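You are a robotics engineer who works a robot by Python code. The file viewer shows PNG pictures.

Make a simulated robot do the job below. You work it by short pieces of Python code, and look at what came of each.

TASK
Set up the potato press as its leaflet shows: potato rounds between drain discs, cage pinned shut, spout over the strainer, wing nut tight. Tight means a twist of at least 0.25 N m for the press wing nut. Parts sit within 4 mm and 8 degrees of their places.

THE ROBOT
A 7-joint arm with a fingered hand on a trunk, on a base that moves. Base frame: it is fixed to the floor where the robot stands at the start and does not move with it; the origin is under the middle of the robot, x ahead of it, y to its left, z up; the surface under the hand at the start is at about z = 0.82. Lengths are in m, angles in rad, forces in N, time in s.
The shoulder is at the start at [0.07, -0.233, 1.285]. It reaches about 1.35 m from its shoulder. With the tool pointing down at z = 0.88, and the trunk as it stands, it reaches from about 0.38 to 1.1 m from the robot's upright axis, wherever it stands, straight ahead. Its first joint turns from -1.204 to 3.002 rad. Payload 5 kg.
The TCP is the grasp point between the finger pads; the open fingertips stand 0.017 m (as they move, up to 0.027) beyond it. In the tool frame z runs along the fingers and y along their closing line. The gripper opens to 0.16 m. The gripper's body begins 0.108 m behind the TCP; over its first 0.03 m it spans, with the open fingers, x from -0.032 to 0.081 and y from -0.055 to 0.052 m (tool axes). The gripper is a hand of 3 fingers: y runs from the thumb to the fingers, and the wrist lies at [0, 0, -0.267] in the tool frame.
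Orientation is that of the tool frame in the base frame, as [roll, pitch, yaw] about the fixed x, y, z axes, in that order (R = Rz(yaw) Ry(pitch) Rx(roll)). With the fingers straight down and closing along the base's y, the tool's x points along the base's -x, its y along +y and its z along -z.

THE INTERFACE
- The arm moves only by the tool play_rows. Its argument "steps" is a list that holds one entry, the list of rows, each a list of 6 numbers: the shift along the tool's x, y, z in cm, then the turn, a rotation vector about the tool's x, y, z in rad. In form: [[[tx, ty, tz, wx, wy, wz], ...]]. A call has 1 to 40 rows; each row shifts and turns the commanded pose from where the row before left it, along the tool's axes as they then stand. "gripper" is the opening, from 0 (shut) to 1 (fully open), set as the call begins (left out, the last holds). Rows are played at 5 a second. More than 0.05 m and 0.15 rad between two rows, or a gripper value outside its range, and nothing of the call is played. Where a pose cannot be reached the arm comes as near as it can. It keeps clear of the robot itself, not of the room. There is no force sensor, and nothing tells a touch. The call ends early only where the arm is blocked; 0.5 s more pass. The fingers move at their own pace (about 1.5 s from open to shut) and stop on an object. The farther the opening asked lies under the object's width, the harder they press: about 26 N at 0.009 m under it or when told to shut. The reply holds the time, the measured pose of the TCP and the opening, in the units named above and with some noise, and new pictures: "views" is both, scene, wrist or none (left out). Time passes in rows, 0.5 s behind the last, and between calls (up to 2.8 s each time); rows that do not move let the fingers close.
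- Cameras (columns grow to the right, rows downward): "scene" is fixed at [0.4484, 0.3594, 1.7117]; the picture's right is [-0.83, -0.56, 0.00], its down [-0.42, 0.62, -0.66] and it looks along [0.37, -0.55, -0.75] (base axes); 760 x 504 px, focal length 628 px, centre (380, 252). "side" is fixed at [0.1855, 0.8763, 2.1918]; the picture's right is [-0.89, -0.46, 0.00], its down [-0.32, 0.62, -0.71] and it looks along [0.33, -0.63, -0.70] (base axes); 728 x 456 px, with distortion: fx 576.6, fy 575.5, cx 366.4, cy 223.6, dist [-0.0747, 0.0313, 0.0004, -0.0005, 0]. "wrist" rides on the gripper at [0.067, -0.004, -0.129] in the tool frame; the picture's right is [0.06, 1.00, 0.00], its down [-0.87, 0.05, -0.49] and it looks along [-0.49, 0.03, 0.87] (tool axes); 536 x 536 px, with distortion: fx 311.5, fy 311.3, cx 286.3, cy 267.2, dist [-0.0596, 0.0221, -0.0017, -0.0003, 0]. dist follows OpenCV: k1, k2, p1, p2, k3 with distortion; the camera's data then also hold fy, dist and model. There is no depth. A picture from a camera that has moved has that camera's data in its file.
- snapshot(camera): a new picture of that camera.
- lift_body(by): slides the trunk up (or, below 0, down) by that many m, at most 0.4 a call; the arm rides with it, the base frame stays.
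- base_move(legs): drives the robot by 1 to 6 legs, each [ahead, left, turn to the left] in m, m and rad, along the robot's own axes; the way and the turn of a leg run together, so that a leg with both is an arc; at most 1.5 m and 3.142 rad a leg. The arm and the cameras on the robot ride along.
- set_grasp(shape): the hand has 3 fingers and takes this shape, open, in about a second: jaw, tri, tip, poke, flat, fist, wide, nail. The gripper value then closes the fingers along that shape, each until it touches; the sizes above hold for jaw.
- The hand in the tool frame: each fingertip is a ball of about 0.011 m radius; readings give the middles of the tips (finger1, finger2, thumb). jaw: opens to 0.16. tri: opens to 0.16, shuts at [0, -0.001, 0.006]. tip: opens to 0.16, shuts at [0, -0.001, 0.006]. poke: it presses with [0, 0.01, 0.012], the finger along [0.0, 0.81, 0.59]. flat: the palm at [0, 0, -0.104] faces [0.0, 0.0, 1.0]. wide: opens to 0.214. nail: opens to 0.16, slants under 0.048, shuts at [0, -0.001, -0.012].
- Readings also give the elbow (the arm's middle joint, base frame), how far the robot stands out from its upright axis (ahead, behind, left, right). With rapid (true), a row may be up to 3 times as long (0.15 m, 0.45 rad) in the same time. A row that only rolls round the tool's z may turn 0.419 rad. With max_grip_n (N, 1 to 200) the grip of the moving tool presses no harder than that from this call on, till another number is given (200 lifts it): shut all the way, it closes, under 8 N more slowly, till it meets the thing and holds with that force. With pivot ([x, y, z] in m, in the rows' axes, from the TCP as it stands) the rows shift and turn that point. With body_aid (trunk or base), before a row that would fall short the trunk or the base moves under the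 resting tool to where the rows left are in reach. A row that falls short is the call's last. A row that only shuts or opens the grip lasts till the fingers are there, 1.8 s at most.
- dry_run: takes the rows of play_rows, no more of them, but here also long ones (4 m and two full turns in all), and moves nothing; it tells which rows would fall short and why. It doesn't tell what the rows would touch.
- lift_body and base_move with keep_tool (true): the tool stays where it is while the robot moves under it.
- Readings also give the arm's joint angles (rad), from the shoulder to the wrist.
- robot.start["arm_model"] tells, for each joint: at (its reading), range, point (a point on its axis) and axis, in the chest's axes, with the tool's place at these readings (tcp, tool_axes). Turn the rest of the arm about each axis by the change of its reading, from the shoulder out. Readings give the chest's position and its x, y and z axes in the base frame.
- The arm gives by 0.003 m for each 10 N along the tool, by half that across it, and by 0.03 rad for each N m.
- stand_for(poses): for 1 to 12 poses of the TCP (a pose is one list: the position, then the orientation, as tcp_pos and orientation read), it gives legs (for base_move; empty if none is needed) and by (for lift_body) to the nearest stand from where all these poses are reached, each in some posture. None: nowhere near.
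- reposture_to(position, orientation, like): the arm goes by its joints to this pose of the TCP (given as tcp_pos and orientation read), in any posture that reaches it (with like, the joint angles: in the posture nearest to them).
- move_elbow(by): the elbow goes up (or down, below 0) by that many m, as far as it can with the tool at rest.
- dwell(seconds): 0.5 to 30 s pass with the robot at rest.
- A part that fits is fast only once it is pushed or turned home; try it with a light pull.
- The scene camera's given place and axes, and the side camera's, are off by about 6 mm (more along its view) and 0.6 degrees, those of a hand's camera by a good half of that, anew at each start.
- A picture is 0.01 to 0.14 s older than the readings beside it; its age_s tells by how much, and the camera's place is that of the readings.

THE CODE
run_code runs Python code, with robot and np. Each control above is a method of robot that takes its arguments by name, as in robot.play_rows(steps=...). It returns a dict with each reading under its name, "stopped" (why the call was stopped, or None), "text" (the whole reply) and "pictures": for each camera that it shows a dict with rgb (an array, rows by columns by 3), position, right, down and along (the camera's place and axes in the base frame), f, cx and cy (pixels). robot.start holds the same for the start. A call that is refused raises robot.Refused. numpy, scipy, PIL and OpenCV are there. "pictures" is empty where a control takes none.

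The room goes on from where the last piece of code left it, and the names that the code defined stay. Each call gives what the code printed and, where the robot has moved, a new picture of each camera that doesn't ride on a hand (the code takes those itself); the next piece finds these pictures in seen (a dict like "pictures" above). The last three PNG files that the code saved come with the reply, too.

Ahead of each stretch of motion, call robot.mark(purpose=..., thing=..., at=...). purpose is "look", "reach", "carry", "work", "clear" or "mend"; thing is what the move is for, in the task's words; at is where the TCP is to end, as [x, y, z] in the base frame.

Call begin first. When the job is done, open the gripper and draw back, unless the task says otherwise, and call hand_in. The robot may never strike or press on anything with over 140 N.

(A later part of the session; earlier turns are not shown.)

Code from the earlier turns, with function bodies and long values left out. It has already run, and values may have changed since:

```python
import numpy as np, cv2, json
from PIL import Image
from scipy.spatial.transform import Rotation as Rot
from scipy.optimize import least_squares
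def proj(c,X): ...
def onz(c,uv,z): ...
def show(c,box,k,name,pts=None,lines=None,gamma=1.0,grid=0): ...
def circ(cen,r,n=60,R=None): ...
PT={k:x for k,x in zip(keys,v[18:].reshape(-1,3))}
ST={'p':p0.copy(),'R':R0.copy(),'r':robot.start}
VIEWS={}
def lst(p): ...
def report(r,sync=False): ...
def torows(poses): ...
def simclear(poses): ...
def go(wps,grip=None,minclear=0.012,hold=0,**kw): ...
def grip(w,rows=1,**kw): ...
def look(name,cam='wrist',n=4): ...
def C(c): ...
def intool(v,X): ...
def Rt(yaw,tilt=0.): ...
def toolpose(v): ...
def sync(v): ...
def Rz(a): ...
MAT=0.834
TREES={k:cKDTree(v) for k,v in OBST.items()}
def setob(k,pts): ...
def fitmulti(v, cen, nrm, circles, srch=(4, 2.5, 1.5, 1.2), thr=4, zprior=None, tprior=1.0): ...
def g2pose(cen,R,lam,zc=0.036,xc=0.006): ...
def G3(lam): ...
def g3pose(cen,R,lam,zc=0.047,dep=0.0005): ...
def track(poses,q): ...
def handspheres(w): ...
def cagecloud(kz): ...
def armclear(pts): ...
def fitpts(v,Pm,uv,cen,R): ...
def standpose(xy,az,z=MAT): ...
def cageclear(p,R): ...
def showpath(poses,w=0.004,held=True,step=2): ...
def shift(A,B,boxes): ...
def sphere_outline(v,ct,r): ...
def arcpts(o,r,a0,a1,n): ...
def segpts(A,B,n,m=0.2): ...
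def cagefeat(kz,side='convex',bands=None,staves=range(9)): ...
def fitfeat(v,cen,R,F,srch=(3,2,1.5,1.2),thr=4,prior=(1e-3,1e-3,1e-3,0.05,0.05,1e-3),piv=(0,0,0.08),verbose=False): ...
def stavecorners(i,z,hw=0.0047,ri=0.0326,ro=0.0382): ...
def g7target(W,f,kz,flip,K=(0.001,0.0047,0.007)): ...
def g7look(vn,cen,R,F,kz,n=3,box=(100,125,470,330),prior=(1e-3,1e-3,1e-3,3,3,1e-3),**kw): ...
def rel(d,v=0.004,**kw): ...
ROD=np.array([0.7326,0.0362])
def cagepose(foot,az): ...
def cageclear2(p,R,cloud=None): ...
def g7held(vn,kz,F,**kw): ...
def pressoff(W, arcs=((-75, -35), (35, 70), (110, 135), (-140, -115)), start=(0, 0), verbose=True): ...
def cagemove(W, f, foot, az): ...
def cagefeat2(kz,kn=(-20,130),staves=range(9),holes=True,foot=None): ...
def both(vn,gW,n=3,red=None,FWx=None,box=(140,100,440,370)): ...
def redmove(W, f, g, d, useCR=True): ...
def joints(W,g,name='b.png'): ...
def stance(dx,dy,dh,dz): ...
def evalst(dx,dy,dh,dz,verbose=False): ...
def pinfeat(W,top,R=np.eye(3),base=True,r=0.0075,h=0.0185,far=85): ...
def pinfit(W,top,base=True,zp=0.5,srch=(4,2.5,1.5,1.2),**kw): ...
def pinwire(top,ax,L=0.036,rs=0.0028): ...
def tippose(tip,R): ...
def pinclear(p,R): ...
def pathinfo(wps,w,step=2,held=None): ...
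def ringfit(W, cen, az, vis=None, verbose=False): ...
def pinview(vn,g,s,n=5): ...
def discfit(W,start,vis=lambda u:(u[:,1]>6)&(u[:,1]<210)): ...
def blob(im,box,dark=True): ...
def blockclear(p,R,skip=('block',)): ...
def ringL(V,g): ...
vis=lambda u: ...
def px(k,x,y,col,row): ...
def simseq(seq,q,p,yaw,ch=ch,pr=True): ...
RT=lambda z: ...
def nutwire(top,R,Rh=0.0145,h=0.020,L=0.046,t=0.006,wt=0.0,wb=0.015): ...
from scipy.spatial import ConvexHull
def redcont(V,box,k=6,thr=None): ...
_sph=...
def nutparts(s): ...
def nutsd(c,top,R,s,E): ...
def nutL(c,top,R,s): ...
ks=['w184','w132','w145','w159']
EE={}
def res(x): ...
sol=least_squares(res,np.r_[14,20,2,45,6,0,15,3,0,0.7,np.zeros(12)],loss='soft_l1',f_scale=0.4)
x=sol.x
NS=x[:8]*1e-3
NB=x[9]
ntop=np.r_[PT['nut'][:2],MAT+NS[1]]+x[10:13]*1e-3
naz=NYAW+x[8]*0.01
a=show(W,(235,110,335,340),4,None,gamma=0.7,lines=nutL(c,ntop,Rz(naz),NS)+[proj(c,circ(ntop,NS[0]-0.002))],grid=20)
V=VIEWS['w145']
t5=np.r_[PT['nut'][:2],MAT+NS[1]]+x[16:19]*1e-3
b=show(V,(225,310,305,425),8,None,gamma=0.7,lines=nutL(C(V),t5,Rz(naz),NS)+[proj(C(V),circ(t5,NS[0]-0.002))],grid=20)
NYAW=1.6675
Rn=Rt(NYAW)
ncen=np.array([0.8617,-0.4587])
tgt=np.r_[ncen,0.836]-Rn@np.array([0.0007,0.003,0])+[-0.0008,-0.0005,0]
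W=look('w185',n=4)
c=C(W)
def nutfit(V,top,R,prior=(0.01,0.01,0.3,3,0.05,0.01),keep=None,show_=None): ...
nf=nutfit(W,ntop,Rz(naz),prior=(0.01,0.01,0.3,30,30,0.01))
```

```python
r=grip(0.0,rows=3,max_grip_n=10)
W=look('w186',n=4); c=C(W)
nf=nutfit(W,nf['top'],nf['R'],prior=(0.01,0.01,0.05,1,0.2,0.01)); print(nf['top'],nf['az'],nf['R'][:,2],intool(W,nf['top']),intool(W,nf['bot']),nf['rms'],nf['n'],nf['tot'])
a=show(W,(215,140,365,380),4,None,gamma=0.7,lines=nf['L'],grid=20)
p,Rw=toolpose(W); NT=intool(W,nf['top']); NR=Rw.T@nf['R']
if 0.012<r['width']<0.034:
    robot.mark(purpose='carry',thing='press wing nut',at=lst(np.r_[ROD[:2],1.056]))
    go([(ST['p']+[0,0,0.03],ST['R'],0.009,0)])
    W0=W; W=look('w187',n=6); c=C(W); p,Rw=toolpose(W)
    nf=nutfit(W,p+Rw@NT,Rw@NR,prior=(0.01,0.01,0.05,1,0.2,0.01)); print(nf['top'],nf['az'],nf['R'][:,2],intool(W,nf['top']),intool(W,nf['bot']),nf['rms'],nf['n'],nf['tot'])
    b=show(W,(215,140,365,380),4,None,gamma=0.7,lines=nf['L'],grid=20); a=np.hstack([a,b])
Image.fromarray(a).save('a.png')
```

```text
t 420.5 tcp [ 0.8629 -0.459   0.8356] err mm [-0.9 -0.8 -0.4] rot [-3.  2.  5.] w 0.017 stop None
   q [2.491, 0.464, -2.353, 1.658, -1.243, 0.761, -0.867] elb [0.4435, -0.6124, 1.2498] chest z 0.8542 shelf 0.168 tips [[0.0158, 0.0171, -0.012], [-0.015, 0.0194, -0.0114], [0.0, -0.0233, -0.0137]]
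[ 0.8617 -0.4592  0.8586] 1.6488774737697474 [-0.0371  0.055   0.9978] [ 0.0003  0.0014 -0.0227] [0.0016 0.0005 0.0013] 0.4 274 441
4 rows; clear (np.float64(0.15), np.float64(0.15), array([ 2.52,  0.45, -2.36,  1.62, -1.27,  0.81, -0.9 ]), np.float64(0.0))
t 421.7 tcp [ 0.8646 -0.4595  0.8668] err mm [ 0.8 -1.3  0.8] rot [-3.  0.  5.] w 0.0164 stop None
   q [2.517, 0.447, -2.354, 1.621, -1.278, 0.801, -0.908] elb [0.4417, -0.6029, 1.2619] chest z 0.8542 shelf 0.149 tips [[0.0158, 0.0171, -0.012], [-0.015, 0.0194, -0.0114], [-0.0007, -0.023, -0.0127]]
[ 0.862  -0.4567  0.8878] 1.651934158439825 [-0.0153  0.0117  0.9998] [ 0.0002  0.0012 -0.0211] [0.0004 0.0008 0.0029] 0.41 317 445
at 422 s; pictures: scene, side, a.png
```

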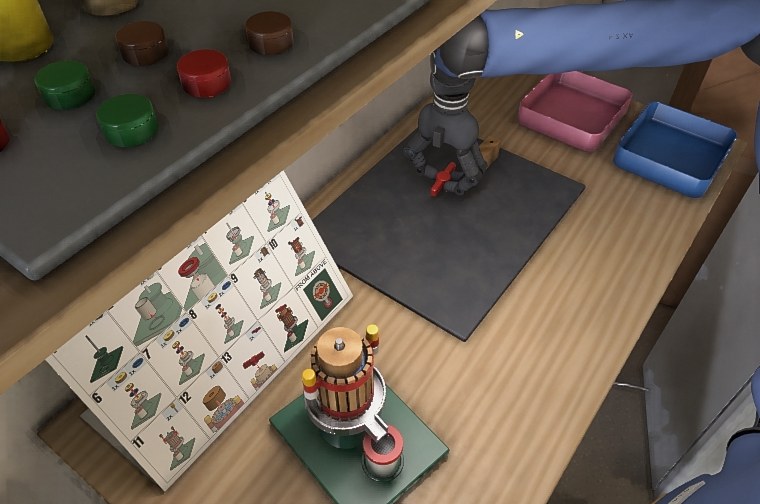

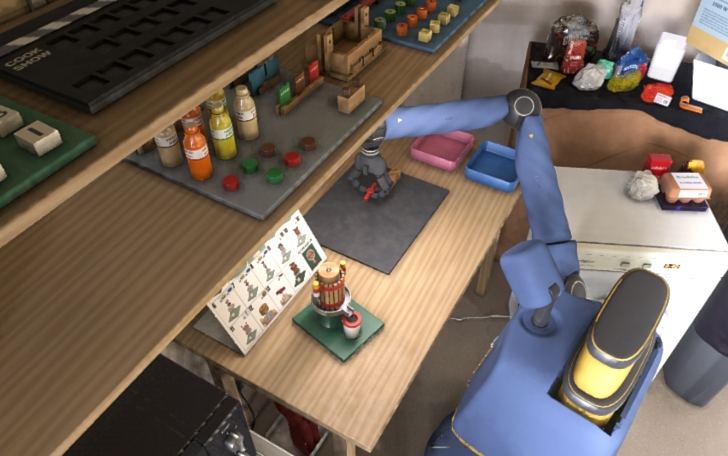

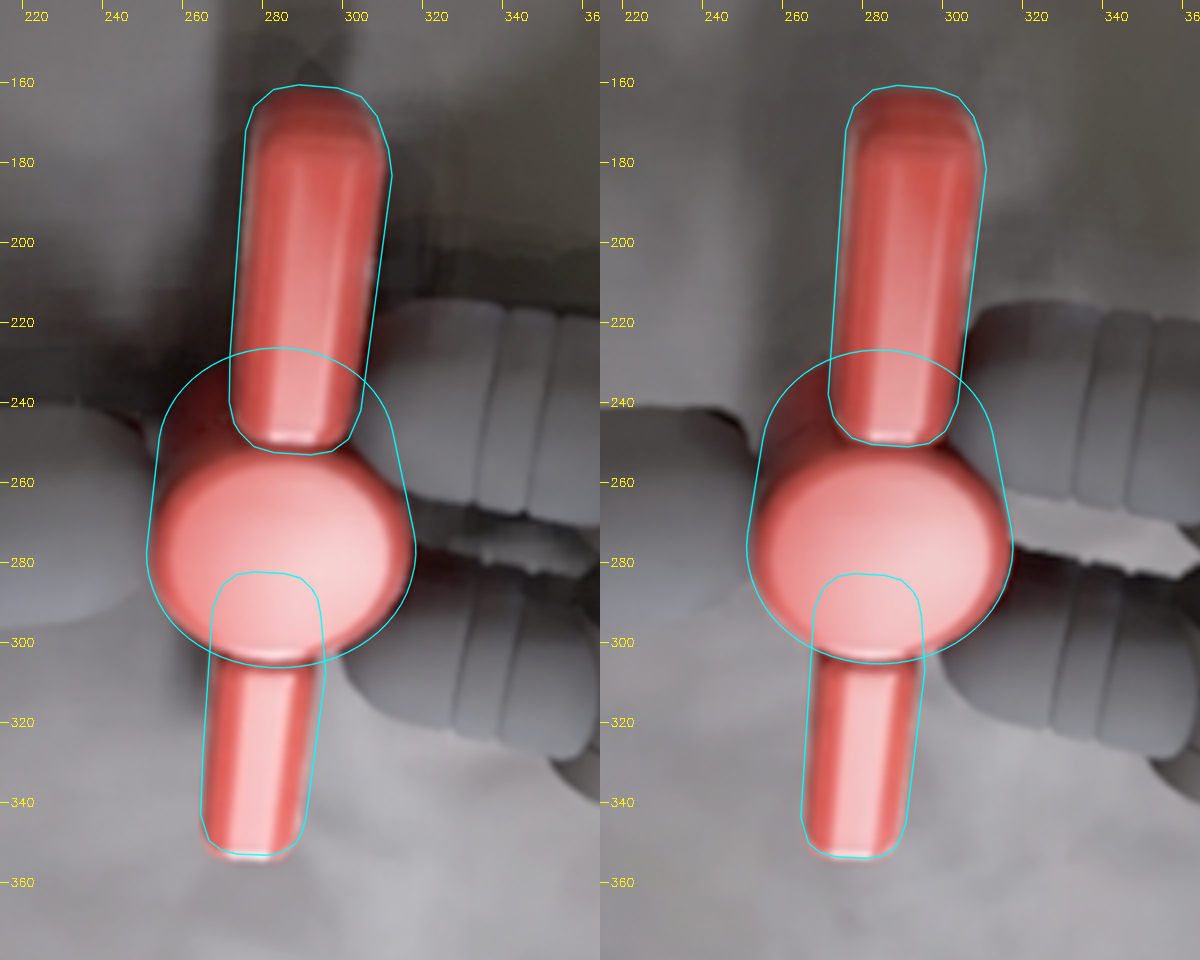

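```python
NT=np.array([0.0002,0.0011,-0.0212]); NBOT=np.array([0.0002,0.0011,0.0022]); NR=Rw.T@Rz(nf['az']); WNUT=W
setob('nut',None)
Y0=4.10; R4=Rt(Y0); p0=ST['p'].copy()
hov=np.array([0.7322,0.0357,1.0513+0.005])-R4@NBOT; print(hov)
wps=[(p0+[-0.03,0.05,0.06],Rt(2.05),0.035,0.04),(hov+[-0.025,-0.11,0.001],Rt(3.75),0.04,0.05),(hov+[0,0,0.002],R4,0.024,0.002),(hov,R4,0.004,0)]
def nutclear(p,R):
    X=np.vstack(nutparts(NS))[::5]@(R@NR).T+p+R@NT
    return sorted([(round(float(T.query(X)[0].min()*1000),1),k) for k,T in TREES.items()])[:1]
pathinfo(wps,0.017,step=2,held=nutclear)
```

```text
[0.7312 0.0362 1.0585]
0 [ 0.861 -0.454  0.871] [ 2.52  0.45 -2.36  1.62 -1.27  0.81 -0.94] 0.0 sh 0.146 hd 0.181 [(66.2, 'holder')] [(54.5, 'holder')]
2 [ 0.848 -0.431  0.898] [ 2.57  0.43 -2.36  1.63 -1.27  0.85 -1.09] 0.0 sh 0.127 hd 0.175 [(91.2, 'holder')] [(83.4, 'holder')]
4 [ 0.83  -0.396  0.929] [ 2.62  0.39 -2.35  1.66 -1.26  0.91 -1.28] 0.0 sh 0.105 hd 0.167 [(131.6, 'holder')] [(131.2, 'holder')]
6 [ 0.81  -0.345  0.951] [ 2.67  0.35 -2.32  1.69 -1.23  0.96 -1.45] 0.0 sh 0.09 hd 0.157 [(153.4, 'leaflet')] [(191.0, 'holder')]
8 [ 0.79  -0.293  0.972] [ 2.71  0.31 -2.28  1.72 -1.19  1.01 -1.62] 0.0 sh 0.076 hd 0.147 [(146.8, 'leaflet')] [(179.3, 'leaflet')]
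10 [ 0.77  -0.241  0.993] [ 2.75  0.26 -2.25  1.73 -1.15  1.07 -1.79] 0.0 sh 0.064 hd 0.135 [(154.3, 'pin1')] [(161.6, 'leaflet')]
12 [ 0.75  -0.189  1.013] [ 2.79  0.2  -2.22  1.72 -1.1   1.12 -1.96] 0.0 sh 0.053 hd 0.123 [(96.6, 'pin1')] [(158.3, 'rcage')]
14 [ 0.731 -0.138  1.034] [ 2.84  0.15 -2.19  1.71 -1.04  1.18 -2.13] 0.0 sh 0.042 hd 0.11 [(61.0, 'pin1')] [(105.8, 'pin1')]
16 [ 0.715 -0.088  1.052] [ 2.87  0.09 -2.16  1.68 -0.98  1.24 -2.29] 0.0 sh 0.039 hd 0.095 [(40.5, 'pin1')] [(56.1, 'pin1')]
18 [ 0.714 -0.045  1.059] [ 2.88  0.04 -2.15  1.64 -0.92  1.27 -2.39] 0.0 sh 0.038 hd 0.079 [(31.2, 'pin1')] [(27.2, 'pin1')]
20 [0.723 0.001 1.06 ] [ 2.87 -0.03 -2.14  1.57 -0.87  1.3  -2.47] 0.0 sh 0.035 hd 0.055 [(21.3, 'block')] [(15.5, 'rod')]
22 [0.731 0.033 1.06 ] [ 2.87 -0.08 -2.14  1.52 -0.83  1.32 -2.53] 0.0 sh 0.034 hd 0.037 [(15.0, 'rod')] [(8.6, 'rod')]
23 [0.731 0.036 1.058] [ 2.86 -0.09 -2.14  1.52 -0.82  1.32 -2.54] 0.0 sh 0.035 hd 0.036 [(14.1, 'rod')] [(9.5, 'rod')]
(np.float64(0.034), np.float64(0.019), array([ 2.87, -0.1 , -2.13,  1.51, -0.82,  1.32, -2.52]), np.float64(0.0))
every row is in reach
fingertips at the last pose, as now bent (base frame): [[0.754, 0.038, 1.068], [0.739, 0.012, 1.067], [0.713, 0.049, 1.069]]
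at 422 s; pictures: scene, side
```

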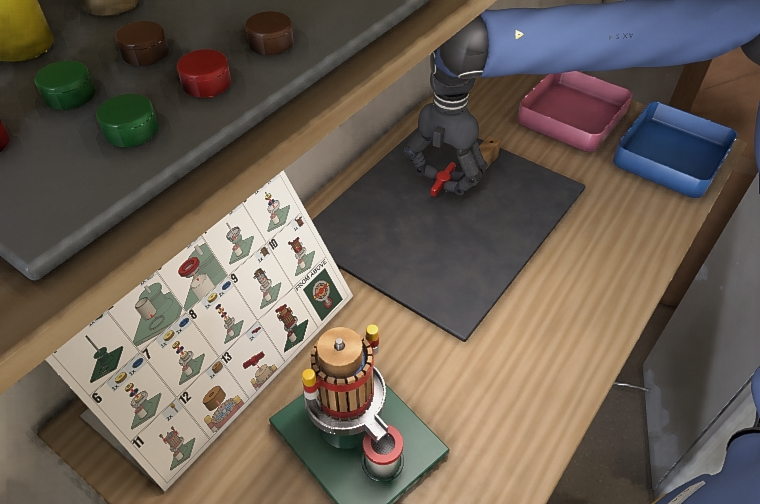

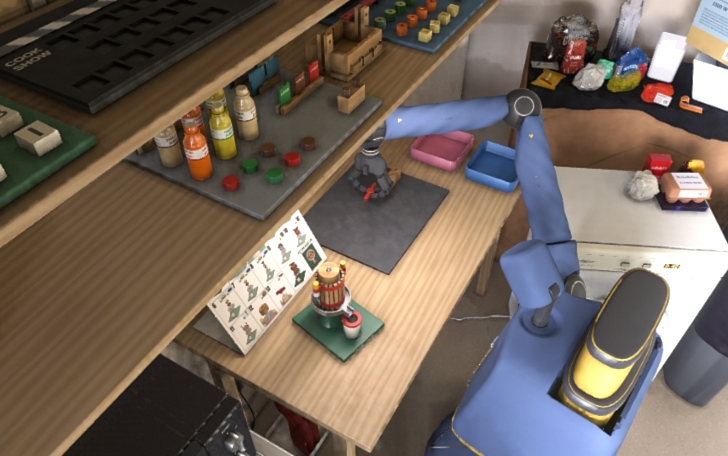

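```python
go(wps,hold=1)
W=look('w188',n=6); c=C(W); p,Rw=toolpose(W)
print(shift(WNUT,W,[(258,255,312,302),(278,170,305,245)]))
show(W,(170,60,410,380),3,'a.png',gamma=0.8,grid=20)
S=look('s188','scene',n=8); show(S,(280,285,410,435),7,'b.png',gamma=0.8,grid=10)
```

```text
24 rows; clear (np.float64(0.034), np.float64(0.019), array([ 2.87, -0.1 , -2.13,  1.51, -0.82,  1.32, -2.52]), np.float64(0.0))
t 426.8 tcp [0.7335 0.0363 1.0559] err mm [ 2.3  0.1 -2.6] rot [-7.  3. -1.] w 0.0161 stop None
   q [2.838, -0.103, -2.096, 1.487, -0.965, 1.307, -2.632] elb [0.363, -0.2746, 1.3781] chest z 0.8542 shelf 0.035 tips [[0.0159, 0.0151, -0.0116], [-0.0147, 0.0185, -0.0103], [-0.0007, -0.023, -0.0127]]
[(0.2, -0.82, 0.94), (-0.94, -0.98, 0.93)]
at 427 s; pictures: scene, side, a.png, b.png
```

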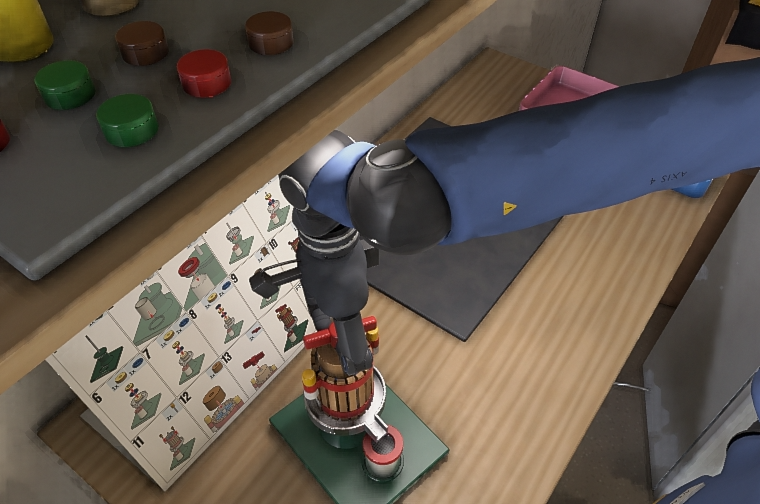

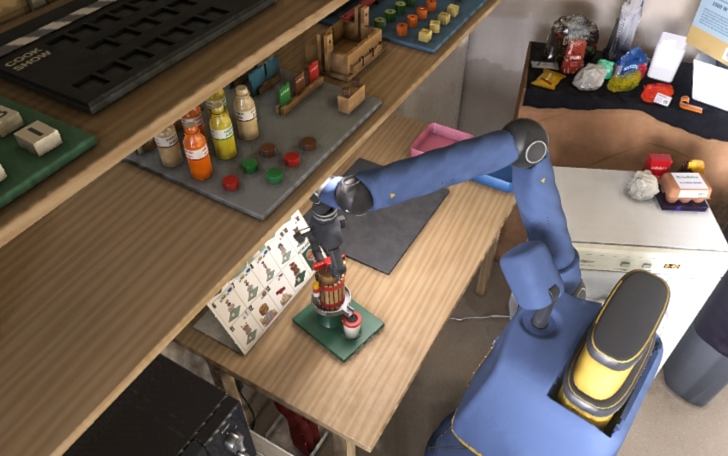

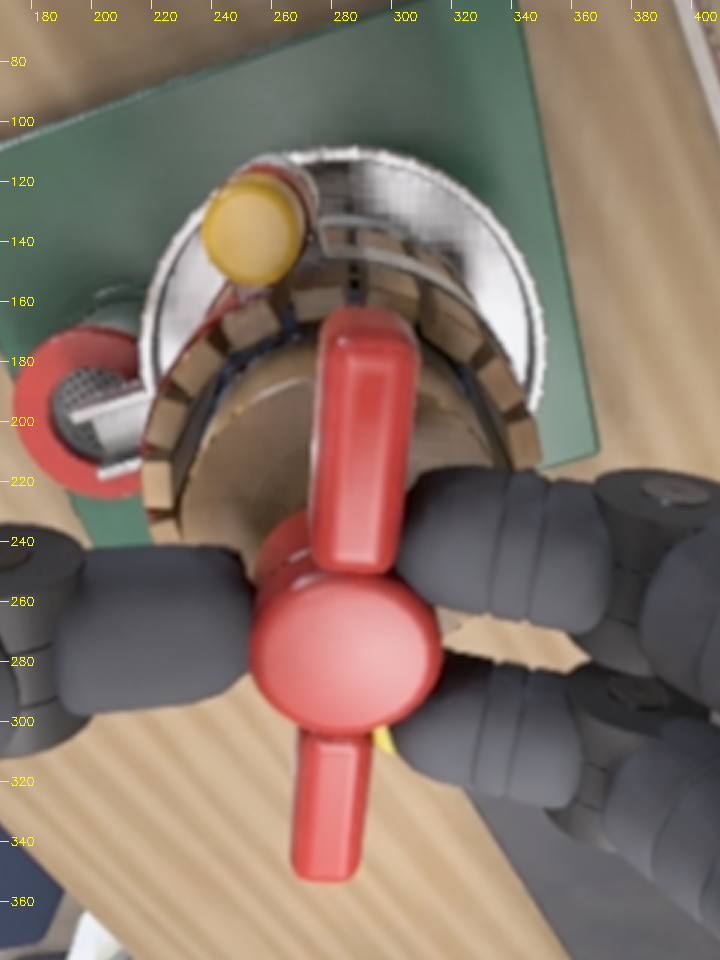

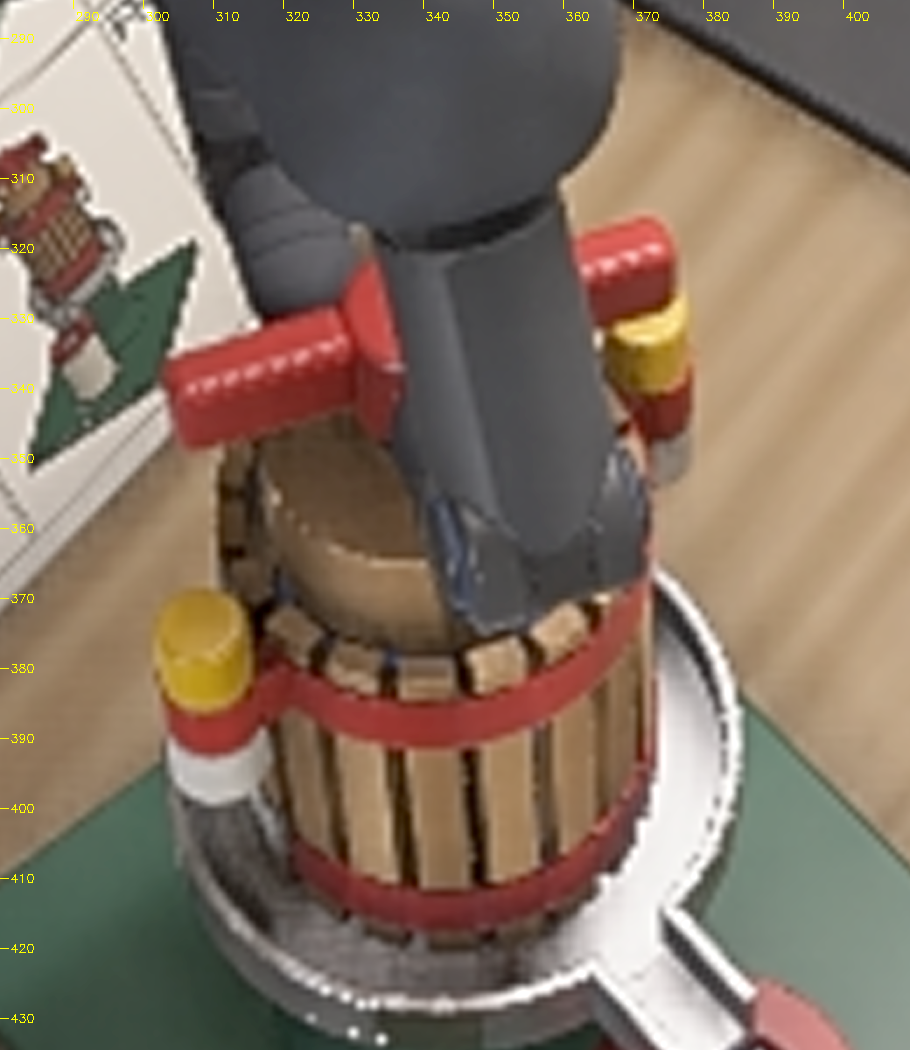

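```python
def visn(u):
    bad=((u[:,0]>268)&(u[:,0]<314)&(u[:,1]>156))|((u[:,0]>298)&(u[:,1]>210))|(u[:,1]>236)
    return not bad.any()
def bestring(W,cen,vis=visn):
    best=None
    for d in ([0,0,0],[0.002,0,0],[-0.002,0,0],[0,0.002,0],[0,-0.002,0]):
        g=ringfit(W,np.array(cen)+d,-0.26,vis)
        if best is None or g['n']>best['n']: best=g
    return best
def keepn(E): return (np.abs(E[:,0]-287)<42)&(E[:,1]>158)&~((E[:,1]<215)&(np.abs(E[:,0]-292)>20))
gr=bestring(W,[0.7315,0.0355,0.9175]); print(gr['cen'],gr['n'],gr['tot'],gr['rms'])
nf=nutfit(W,p+Rw@NT,Rw@NR,prior=(0.01,0.01,0.05,1,0.2,0.01),keep=keepn); print(nf['top'],nf['az'],nf['R'][:,2],intool(W,nf['top']),intool(W,nf['bot']),nf['rms'],nf['n'],nf['tot'])
tip=gr['cen']+[0.0005,0.0003,0.1343]; print('tip-bot',((tip-nf['bot'])*1000).round(1))
bl=fitmulti(W,gr['cen']+[0.0015,0.001,0.122],[0,0,1],[(0.028,0,-85,-20),(0.028,0,20,60)],zprior=0.01,tprior=200); print('block',bl['cen']-gr['cen'],bl['n'],bl['tot'])
show(W,(200,100,370,365),4,'a.png',gamma=0.7,grid=20,lines=nf['L']+ringL(W,gr)+bl['L'])
cs=C(S); S4=VIEWS['s184']
t4=onz(C(S4),(338.55,340.3),1.0513); print('rod tip by scene',t4)
def keeps(E): return ((E[:,0]<331)&(E[:,1]<352)&(E[:,1]>322)&(E[:,0]>299))|((E[:,0]>363)&(E[:,1]<327)&(E[:,1]>312))
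ns=nutfit(S,nf['top'],nf['R'],prior=(0.01,0.01,3,30,3,0.01),keep=keeps); print('scene',ns['top'],ns['az'],ns['R'][:,2],ns['rms'],ns['n'],ns['tot'],'tip-bot',((t4-ns['bot'])*1000).round(1))
show(S,(292,305,388,365),12,'b.png',gamma=0.8,grid=10,lines=ns['L']+[proj(cs,circ(t4,0.004)),proj(cs,circ(ns['bot'],0.006))])
```

```text
[0.7337 0.036  0.9187] 67 80 0.3
[0.737  0.035  1.0776] -2.1673282718433056 [0.3136 0.0627 0.9475] [ 0.003   0.0038 -0.0212] [-0.0024 -0.0016  0.0016] 1.75 105 298
tip-bot [ 4.7  2.8 -1.8]
block [0.0024 0.0023 0.1188] 12 17
rod tip by scene [0.733  0.036  1.0513]
scene [0.7351 0.0348 1.0776] -2.3393569986247975 [0.3135 0.0627 0.9475] 0.39 35 47 tip-bot [ 5.4  2.7 -3.6]
at 427 s; pictures: a.png, b.png
```

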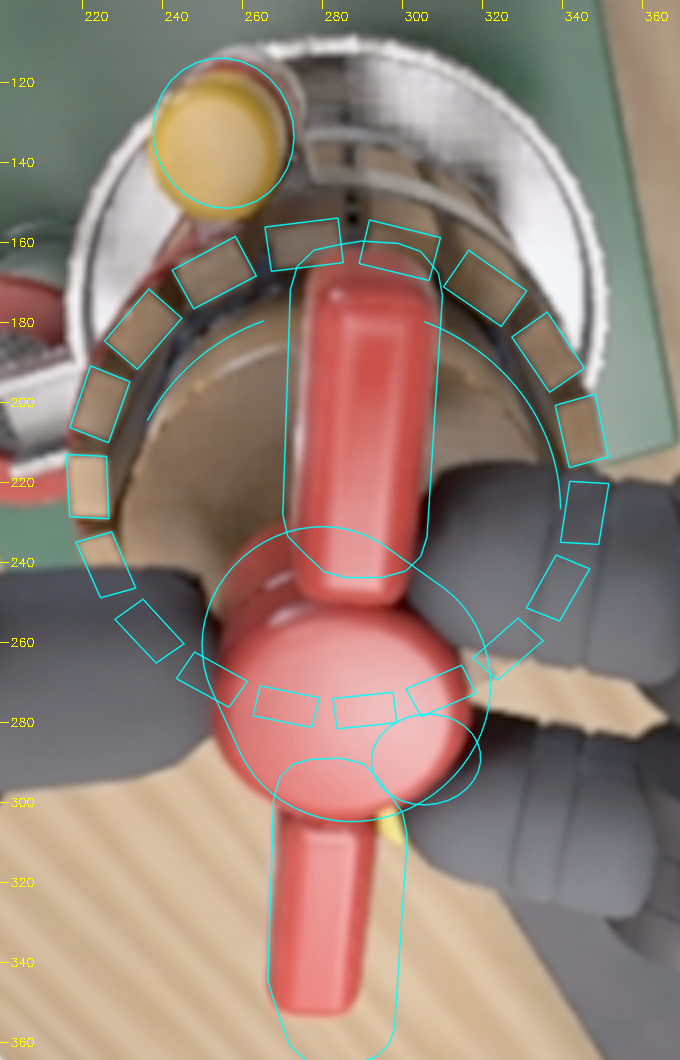

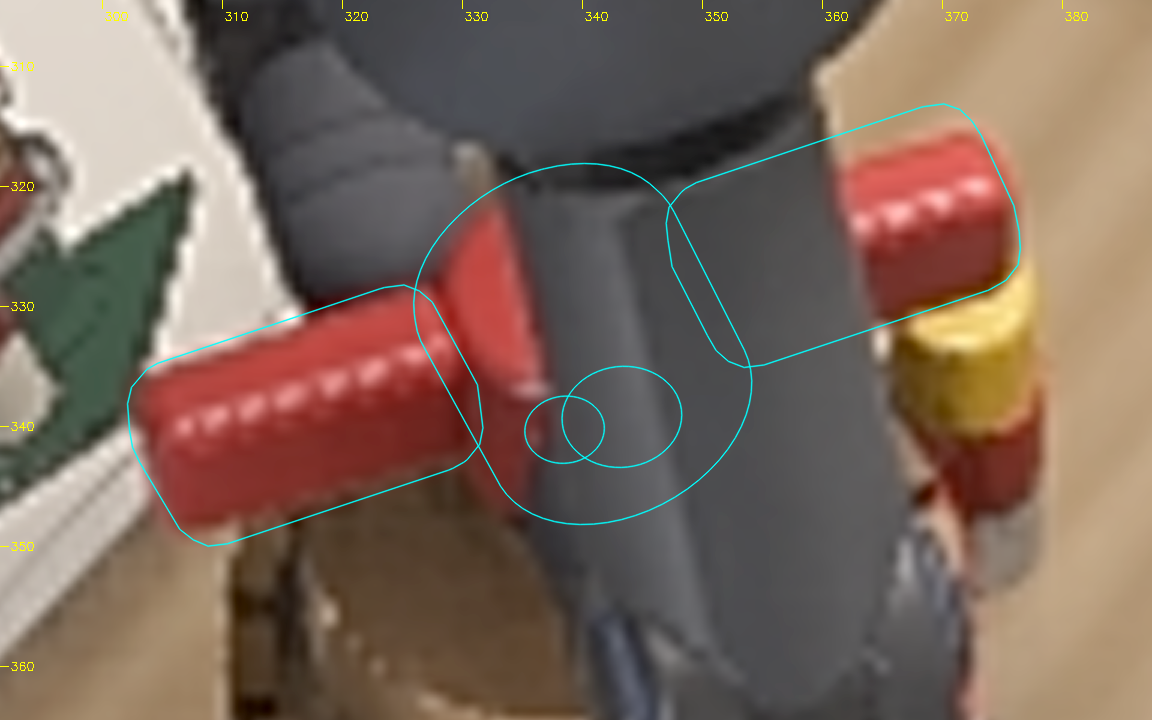

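```python
def redcont(V,box,k=6,thr=None):
    x0,y0,x1,y1=[int(v) for v in box]; x0=max(x0,0); y0=max(y0,0); f=V['f32'][y0:y1,x0:x1]
    m=(f[...,0]-2*f[...,1]+f[...,2])/(f.sum(-1)/3+40)
    m=cv2.resize(m.astype(np.float32),None,fx=k,fy=k,interpolation=cv2.INTER_CUBIC)
    cs,_=cv2.findContours((m>(thr or 0.27)).astype(np.uint8),cv2.RETR_EXTERNAL,cv2.CHAIN_APPROX_NONE)
    P=np.vstack([q[:,0] for q in cs if len(q)>40*k/3])[::k]; ok=(P[:,0]>1)&(P[:,1]>1)&(P[:,0]<m.shape[1]-2)&(P[:,1]<m.shape[0]-2)
    return (P[ok]+0.5)/k-0.5+[x0,y0]
ks=['w184','w132','w145','w159','w185']; EE={}
for k in ks:
    V=VIEWS[k]; u=np.vstack(nutL(C(V),ntop,Rz(NYAW),NS)); EE[k]=redcont(V,(u[:,0].min()-8,u[:,1].min()-8,u[:,0].max()+8,u[:,1].max()+8))
def res(x):
    s=x[:8]*1e-3; r=[]
    for i,k in enumerate(ks):
        o=x[10+3*i:13+3*i]*1e-3; r+=[nutsd(C(VIEWS[k]),np.r_[0.8615,-0.4585,MAT+s[1]]+o,Rz(NYAW+x[8]*0.01),s,EE[k])-x[9],o*1e3*[0.3,0.3,3]]
    return np.concatenate(r+[(x[[2,5,7,9]]-[2,0,3,0.])*[10,5,5,20]])
sol=least_squares(res,np.r_[13.5,22,2,44,6,0,18,3,0,0.,np.zeros(15)],loss='soft_l1',f_scale=0.4); x=sol.x; print(x.round(2),np.median(np.abs(sol.fun)))
NS=x[:8]*1e-3; NB=x[9]
for k in ('w185','w187','w188'):
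    V=VIEWS[k]; pp,RR=toolpose(V)
    nf=nutfit(V,pp+RR@NT,RR@NR,prior=(0.01,0.01,0.05,1,0.2,0.01),keep=keepn); print(k,nf['top'],nf['az'],nf['R'][:,2],intool(V,nf['top']),intool(V,nf['bot']),nf['rms'],nf['n'],nf['tot'])
print('tip-bot',((tip-nf['bot'])*1000).round(1))
show(W,(200,100,370,365),4,'a.png',gamma=0.7,grid=20,lines=nf['L']+ringL(W,gr)+[proj(c,circ(gr['cen']+[0.0018,0.0011,0.122],0.028))])
ns=nutfit(S,nf['top'],nf['R'],prior=(0.01,0.01,3,30,3,0.01),keep=keeps); print('scene',ns['top'],ns['az'],ns['R'][:,2],ns['rms'],ns['n'],ns['tot'],'tip-bot',((t4-ns['bot'])*1000).round(1))
show(S,(292,305,388,365),12,'b.png',gamma=0.8,grid=10,lines=ns['L']+[proj(cs,circ(t4,0.004)),proj(cs,circ(ns['bot'],0.006))])
```

```text
[13.7  23.98  1.97 44.47  6.19 -0.07 19.35  4.37 -0.14 -0.06  0.16 -0.55  0.23  1.55  2.02  2.41 -0.51 -1.13 -0.15  0.42 -0.77 -0.91 -0.61 -0.84 -0.12] 0.27800724100127405
w185 [ 0.8609 -0.4594  0.858 ] 1.6650556113047161 [0.0021 0.002  1.    ] [ 0.0004  0.002  -0.0218] [0.0003 0.002  0.0022] 0.31 371 431
w187 [ 0.862  -0.457   0.8884] 1.6507116319800472 [-0.0124  0.0136  0.9998] [ 0.0004  0.0011 -0.0217] [0.0007 0.0009 0.0023] 0.43 324 436
w188 [0.7333 0.0346 1.0771] -2.204065187073974 [0.0251 0.0098 0.9996] [ 0.0005  0.001  -0.0207] [0.0001 0.0006 0.0033] 0.52 255 435
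tip-bot [ 1.5  2.  -0.1]
scene [0.7317 0.034  1.0772] -2.2109691488338767 [0.0252 0.0098 0.9996] 0.26 76 91 tip-bot [ 1.9  2.2 -1.9]
at 427 s; pictures: a.png, b.png
```

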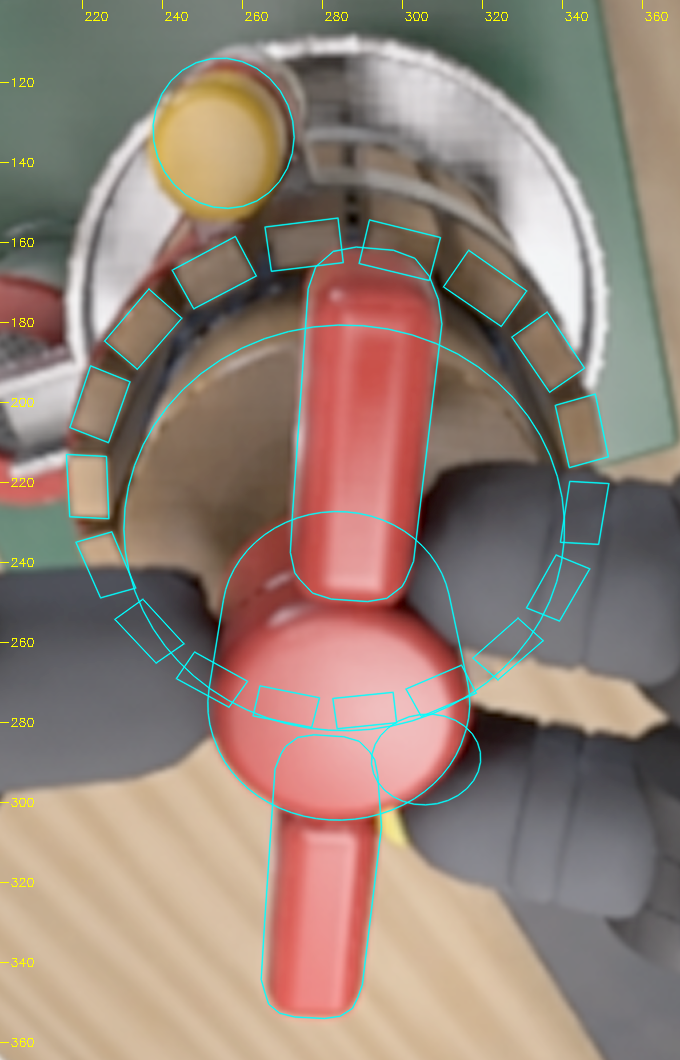

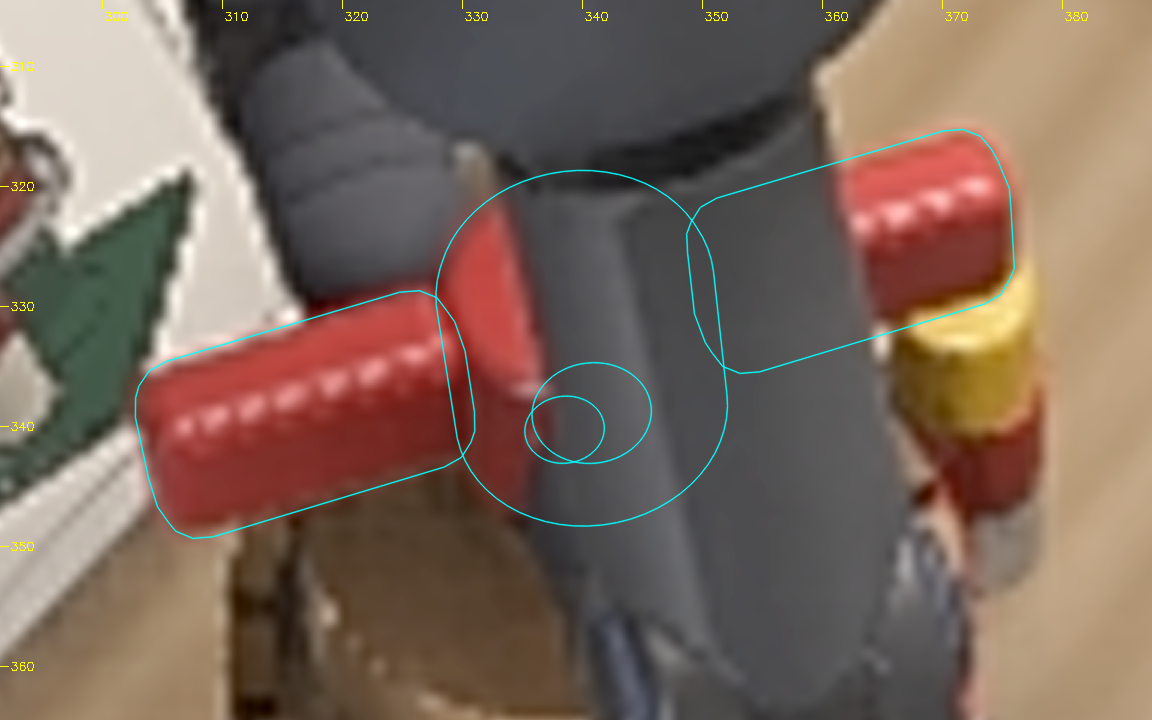

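```python
W0=W; S0=S
def nutlook(vn,ringstart,vis=visn,pic=True):
    W=look(vn,n=6); c=C(W); p,Rw=toolpose(W)
    gr=bestring(W,ringstart,vis)
    nf=nutfit(W,p+Rw@NT,Rw@NR,prior=(0.01,0.01,0.05,1,0.2,0.01),keep=keepn)
    tip=gr['cen']+[0.0005,0.0003,0.1343]
    print('ring',gr['cen'],round(np.arctan2(gr['R'][1,0],gr['R'][0,0]),3),gr['n'],gr['tot'],'| nut top in tool',(intool(W,nf['top'])*1000).round(1),'tilt',nf['R'][:2,2].round(3),'az',round(nf['az'],3),'rel',round(float(np.arctan2((Rw.T@nf['R'])[1,0],-(Rw.T@nf['R'])[0,0])),3),nf['n'],nf['tot'])
    print('rod axis in tool',(intool(W,tip)*1000).round(1),'tip-bot',((tip-nf['bot'])*1000).round(1))
    if pic: show(W,(190,100,380,365),4,'a.png',gamma=0.7,grid=20,lines=nf['L']+ringL(W,gr))
    return W,gr,nf
dxy=np.array([0.0017,0.0021,0])
robot.mark(purpose='carry',thing='press wing nut',at=lst(ST['p']+dxy+[0,0,-0.0055]))
go([(ST['p']+dxy+[0,0,0.0002],ST['R'],0.0015,0.0003),(ST['p']+dxy+[0,0,-0.0055],ST['R'],0.002,0)])
W,gr,nf=nutlook('w189',gr['cen'])
print(shift(W0,W,[(258,255,312,302),(278,170,305,245)]))
S=look('s189','scene',n=8); print('scene nut',shift(S0,S,[(304,332,328,348)]),'press',shift(S0,S,[(318,392,372,430),(362,425,405,480)]))
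```

```text
5 rows; clear (np.float64(0.033), np.float64(0.019), array([ 2.83, -0.09, -2.08,  1.5 , -0.96,  1.29, -2.62]), np.float64(0.0))
t 428.1 tcp [0.7346 0.0366 1.0506] err mm [ 1.7 -1.7 -2.4] rot [-5.  2.  1.] w 0.0161 stop None
   q [2.831, -0.099, -2.087, 1.494, -0.963, 1.293, -2.621] elb [0.3634, -0.2749, 1.3779] chest z 0.8542 shelf 0.039 tips [[0.0159, 0.0172, -0.0122], [-0.0149, 0.0177, -0.0125], [-0.0001, -0.0227, -0.0125]]
ring [0.7323 0.0351 0.9196] -0.261 60 74 | nut top in tool [  0.2   0.7 -20.3] tilt [ 0.021 -0.003] az -2.212 rel -0.026 270 432
rod axis in tool [ 0.7  0.6 -1.9] tip-bot [0.6 0.3 5.6]
[(-0.72, -0.48, 0.99), (-0.67, -0.05, 0.99)]
scene nut [(-0.39, 2.7, 0.98)] press [(-0.02, -0.11, 1.0), (-0.03, 0.05, 1.0)]
at 428 s; pictures: scene, side, a.png
```

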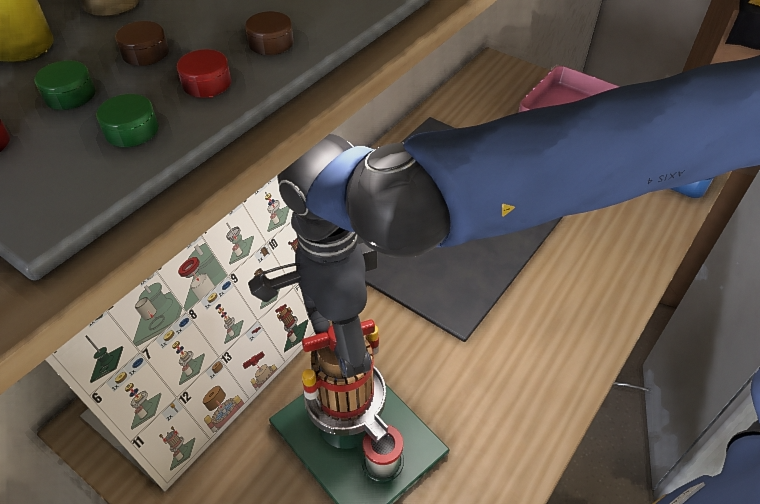

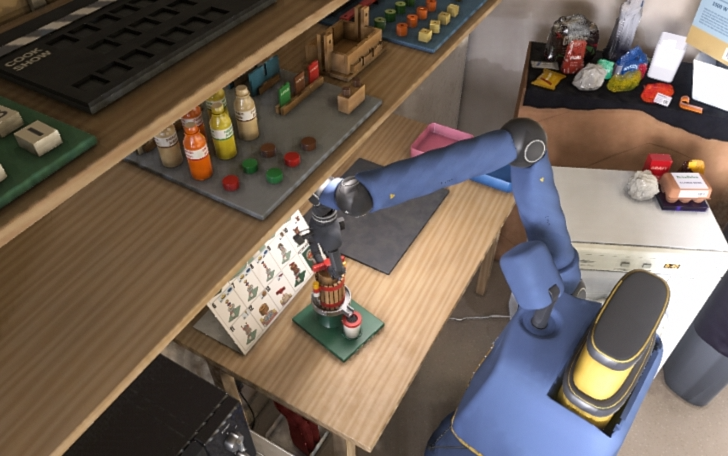

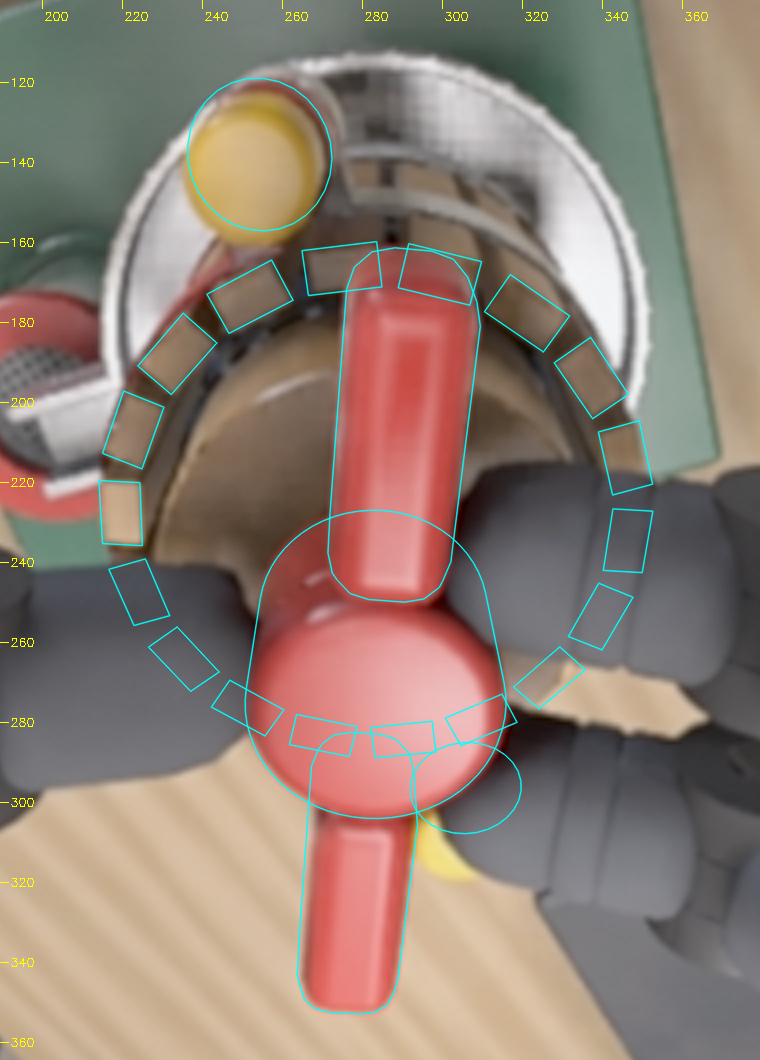

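```python
W0=W; S0=S
robot.mark(purpose='work',thing='press wing nut',at=lst(ST['p']+[0,0,-0.007]))
go([(ST['p']+[0.0002,0.0002,-0.0025],ST['R'],0.002,0)])
W,gr,nf=nutlook('w190',gr['cen'])
print(shift(W0,W,[(258,255,312,302),(278,170,305,245),(236,122,272,160)]))
S=look('s190','scene',n=8); print('scene nut',shift(S0,S,[(304,334,328,350),(340,300,362,330)]),'press',shift(S0,S,[(318,392,372,430),(362,425,405,480)]))
```

```text
2 rows; clear (np.float64(0.038), np.float64(0.024), array([ 2.82, -0.09, -2.07,  1.5 , -0.96,  1.29, -2.61]), np.float64(0.0))
t 428.7 tcp [0.7345 0.0366 1.0502] err mm [ 1.4 -1.9 -0.3] rot [-6. -0.  1.] w 0.0166 stop None
   q [2.829, -0.099, -2.087, 1.496, -0.963, 1.29, -2.62] elb [0.3661, -0.2755, 1.3785] chest z 0.8543 shelf 0.039 tips [[0.0159, 0.0172, -0.0122], [-0.0149, 0.0177, -0.0125], [-0.0001, -0.0219, -0.0129]]
ring [0.7323 0.0361 0.92  ] -0.26 55 72 | nut top in tool [  0.6   0.9 -21.4] tilt [ 0.007 -0.007] az -2.206 rel -0.021 268 433
rod axis in tool [ 0.6  0.5 -3.1] tip-bot [-0.2 -0.   5.7]
[(0.31, -0.15, 1.0), (0.35, -0.31, 0.99), (-0.46, 0.75, 0.99)]
scene nut [(0.16, 0.53, 0.99), (-0.05, 0.7, 0.99)] press [(-0.02, -0.11, 1.0), (-0.03, 0.04, 1.0)]
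at 429 s; pictures: scene, side, a.png
```

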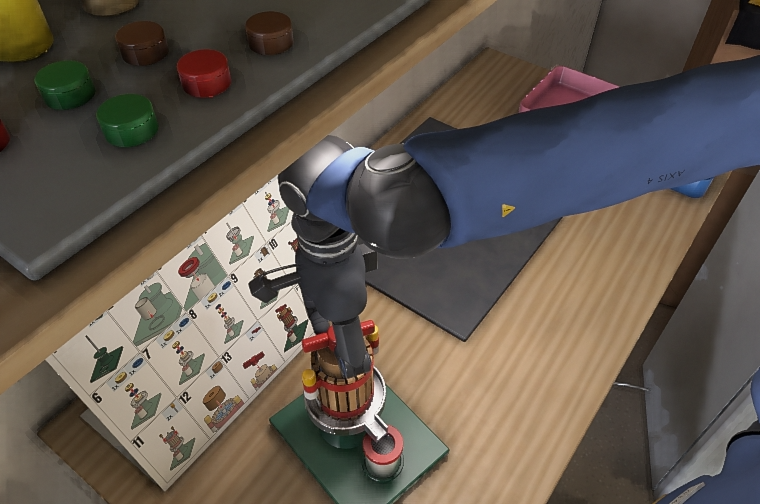

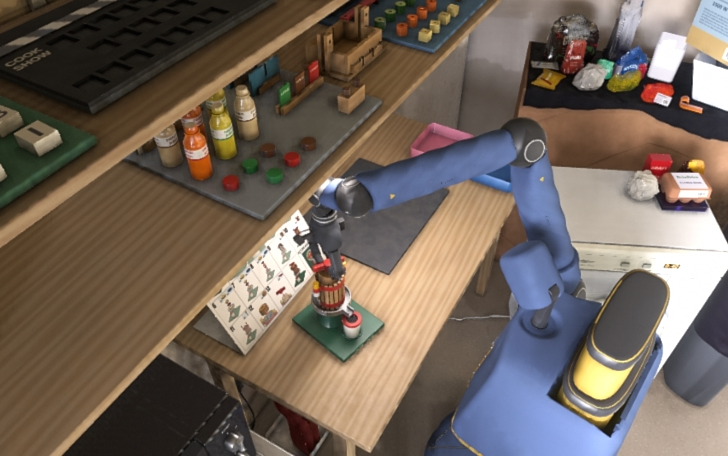

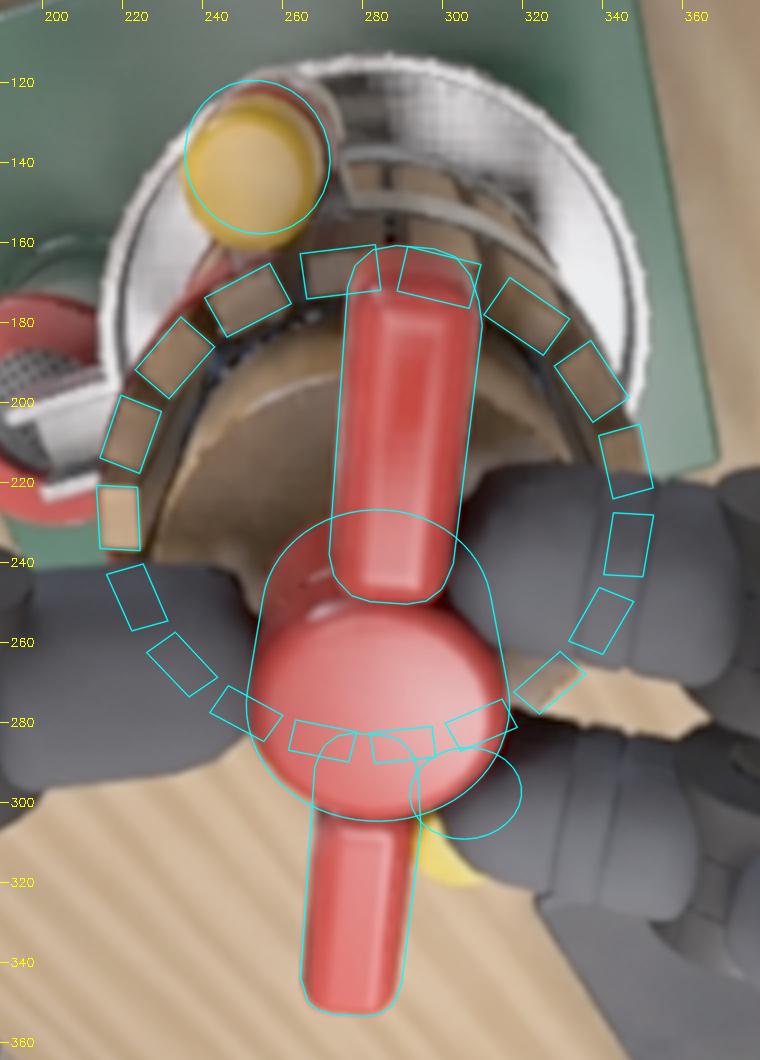

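```python
def roll(ang,dz=0.,dxy=(0,0),step=0.3,grip=None,hold=0,**kw):
    # clockwise from above for ang>0, about the TCP's z; dz up
    n=max(1,int(np.ceil(abs(ang)/step)))+(1 if abs(ang)>2*step else 0)
    w=np.ones(n)
    if n>3: w[0]=w[-1]=0.5
    t=np.cumsum(w)/w.sum(); p,R=ST['p'].copy(),ST['R'].copy(); d=np.r_[dxy[0],dxy[1],dz]
    poses=[(p+d*x,R@Rz(ang*x)) for x in t]; sc=simclear(poses); print(len(poses),'rows',sc[:3])
    if sc[0]<0.013: raise RuntimeError('shelf')
    poses+=[poses[-1]]*hold; rows=torows(poses); rows=[[0. if abs(v)<1e-9 else v for v in r] for r in rows]
    d=robot.dry_run(steps=[rows])
    if 'every row is in reach' not in d['text']: raise RuntimeError(d['text'])
    if grip is not None: kw['gripper']=float(grip/0.16)
    r=robot.play_rows(steps=[rows],**kw); ST['p'],ST['R']=poses[-1]; report(r)
    if r['stopped']: print(r['text']); raise RuntimeError('stopped')
    return r
W0=W; S0=S
try: roll(2.0,-0.001)
except robot.Refused as e:
    print('refused',e); roll(2.0,-0.001,step=0.14)
W,gr,nf=nutlook('w191',gr['cen'])
print(shift(W0,W,[(258,255,312,302),(278,170,305,245)]))
S=look('s191','scene',n=8); print('press',shift(S0,S,[(318,392,372,430),(362,425,405,480)]))
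show(S,(280,285,410,435),6,'b.png',gamma=0.8,grid=10)
```

```text
8 rows (np.float64(0.022), np.float64(0.022), array([ 2.66, -0.07, -1.84,  1.41, -1.47,  1.12, -0.91]))
t 430.7 tcp [0.7335 0.0364 1.0505] err mm [ 0.4 -2.1  1. ] rot [-4. -1. -1.] w 0.017 stop None
   q [2.751, -0.089, -1.976, 1.45, -1.241, 1.222, -0.796] elb [0.4012, -0.2869, 1.3636] chest z 0.8528 shelf 0.032 tips [[0.0159, 0.0172, -0.0122], [-0.0142, 0.019, -0.0119], [-0.0001, -0.0219, -0.0129]]
ring [0.7317 0.036  0.918 ] -0.273 64 72 | nut top in tool [  0.5   0.6 -21.5] tilt [0.066 0.045] az 2.099 rel 0.0 298 427
rod axis in tool [ 0.7  1.2 -2.8] tip-bot [1.3 0.5 5.2]
[(-2.35, -8.89, 0.6), (0.28, -2.62, 0.46)]
press [(0.09, -0.12, 0.98), (-0.19, 0.17, 0.96)]
at 431 s; pictures: scene, side, a.png, b.png
```

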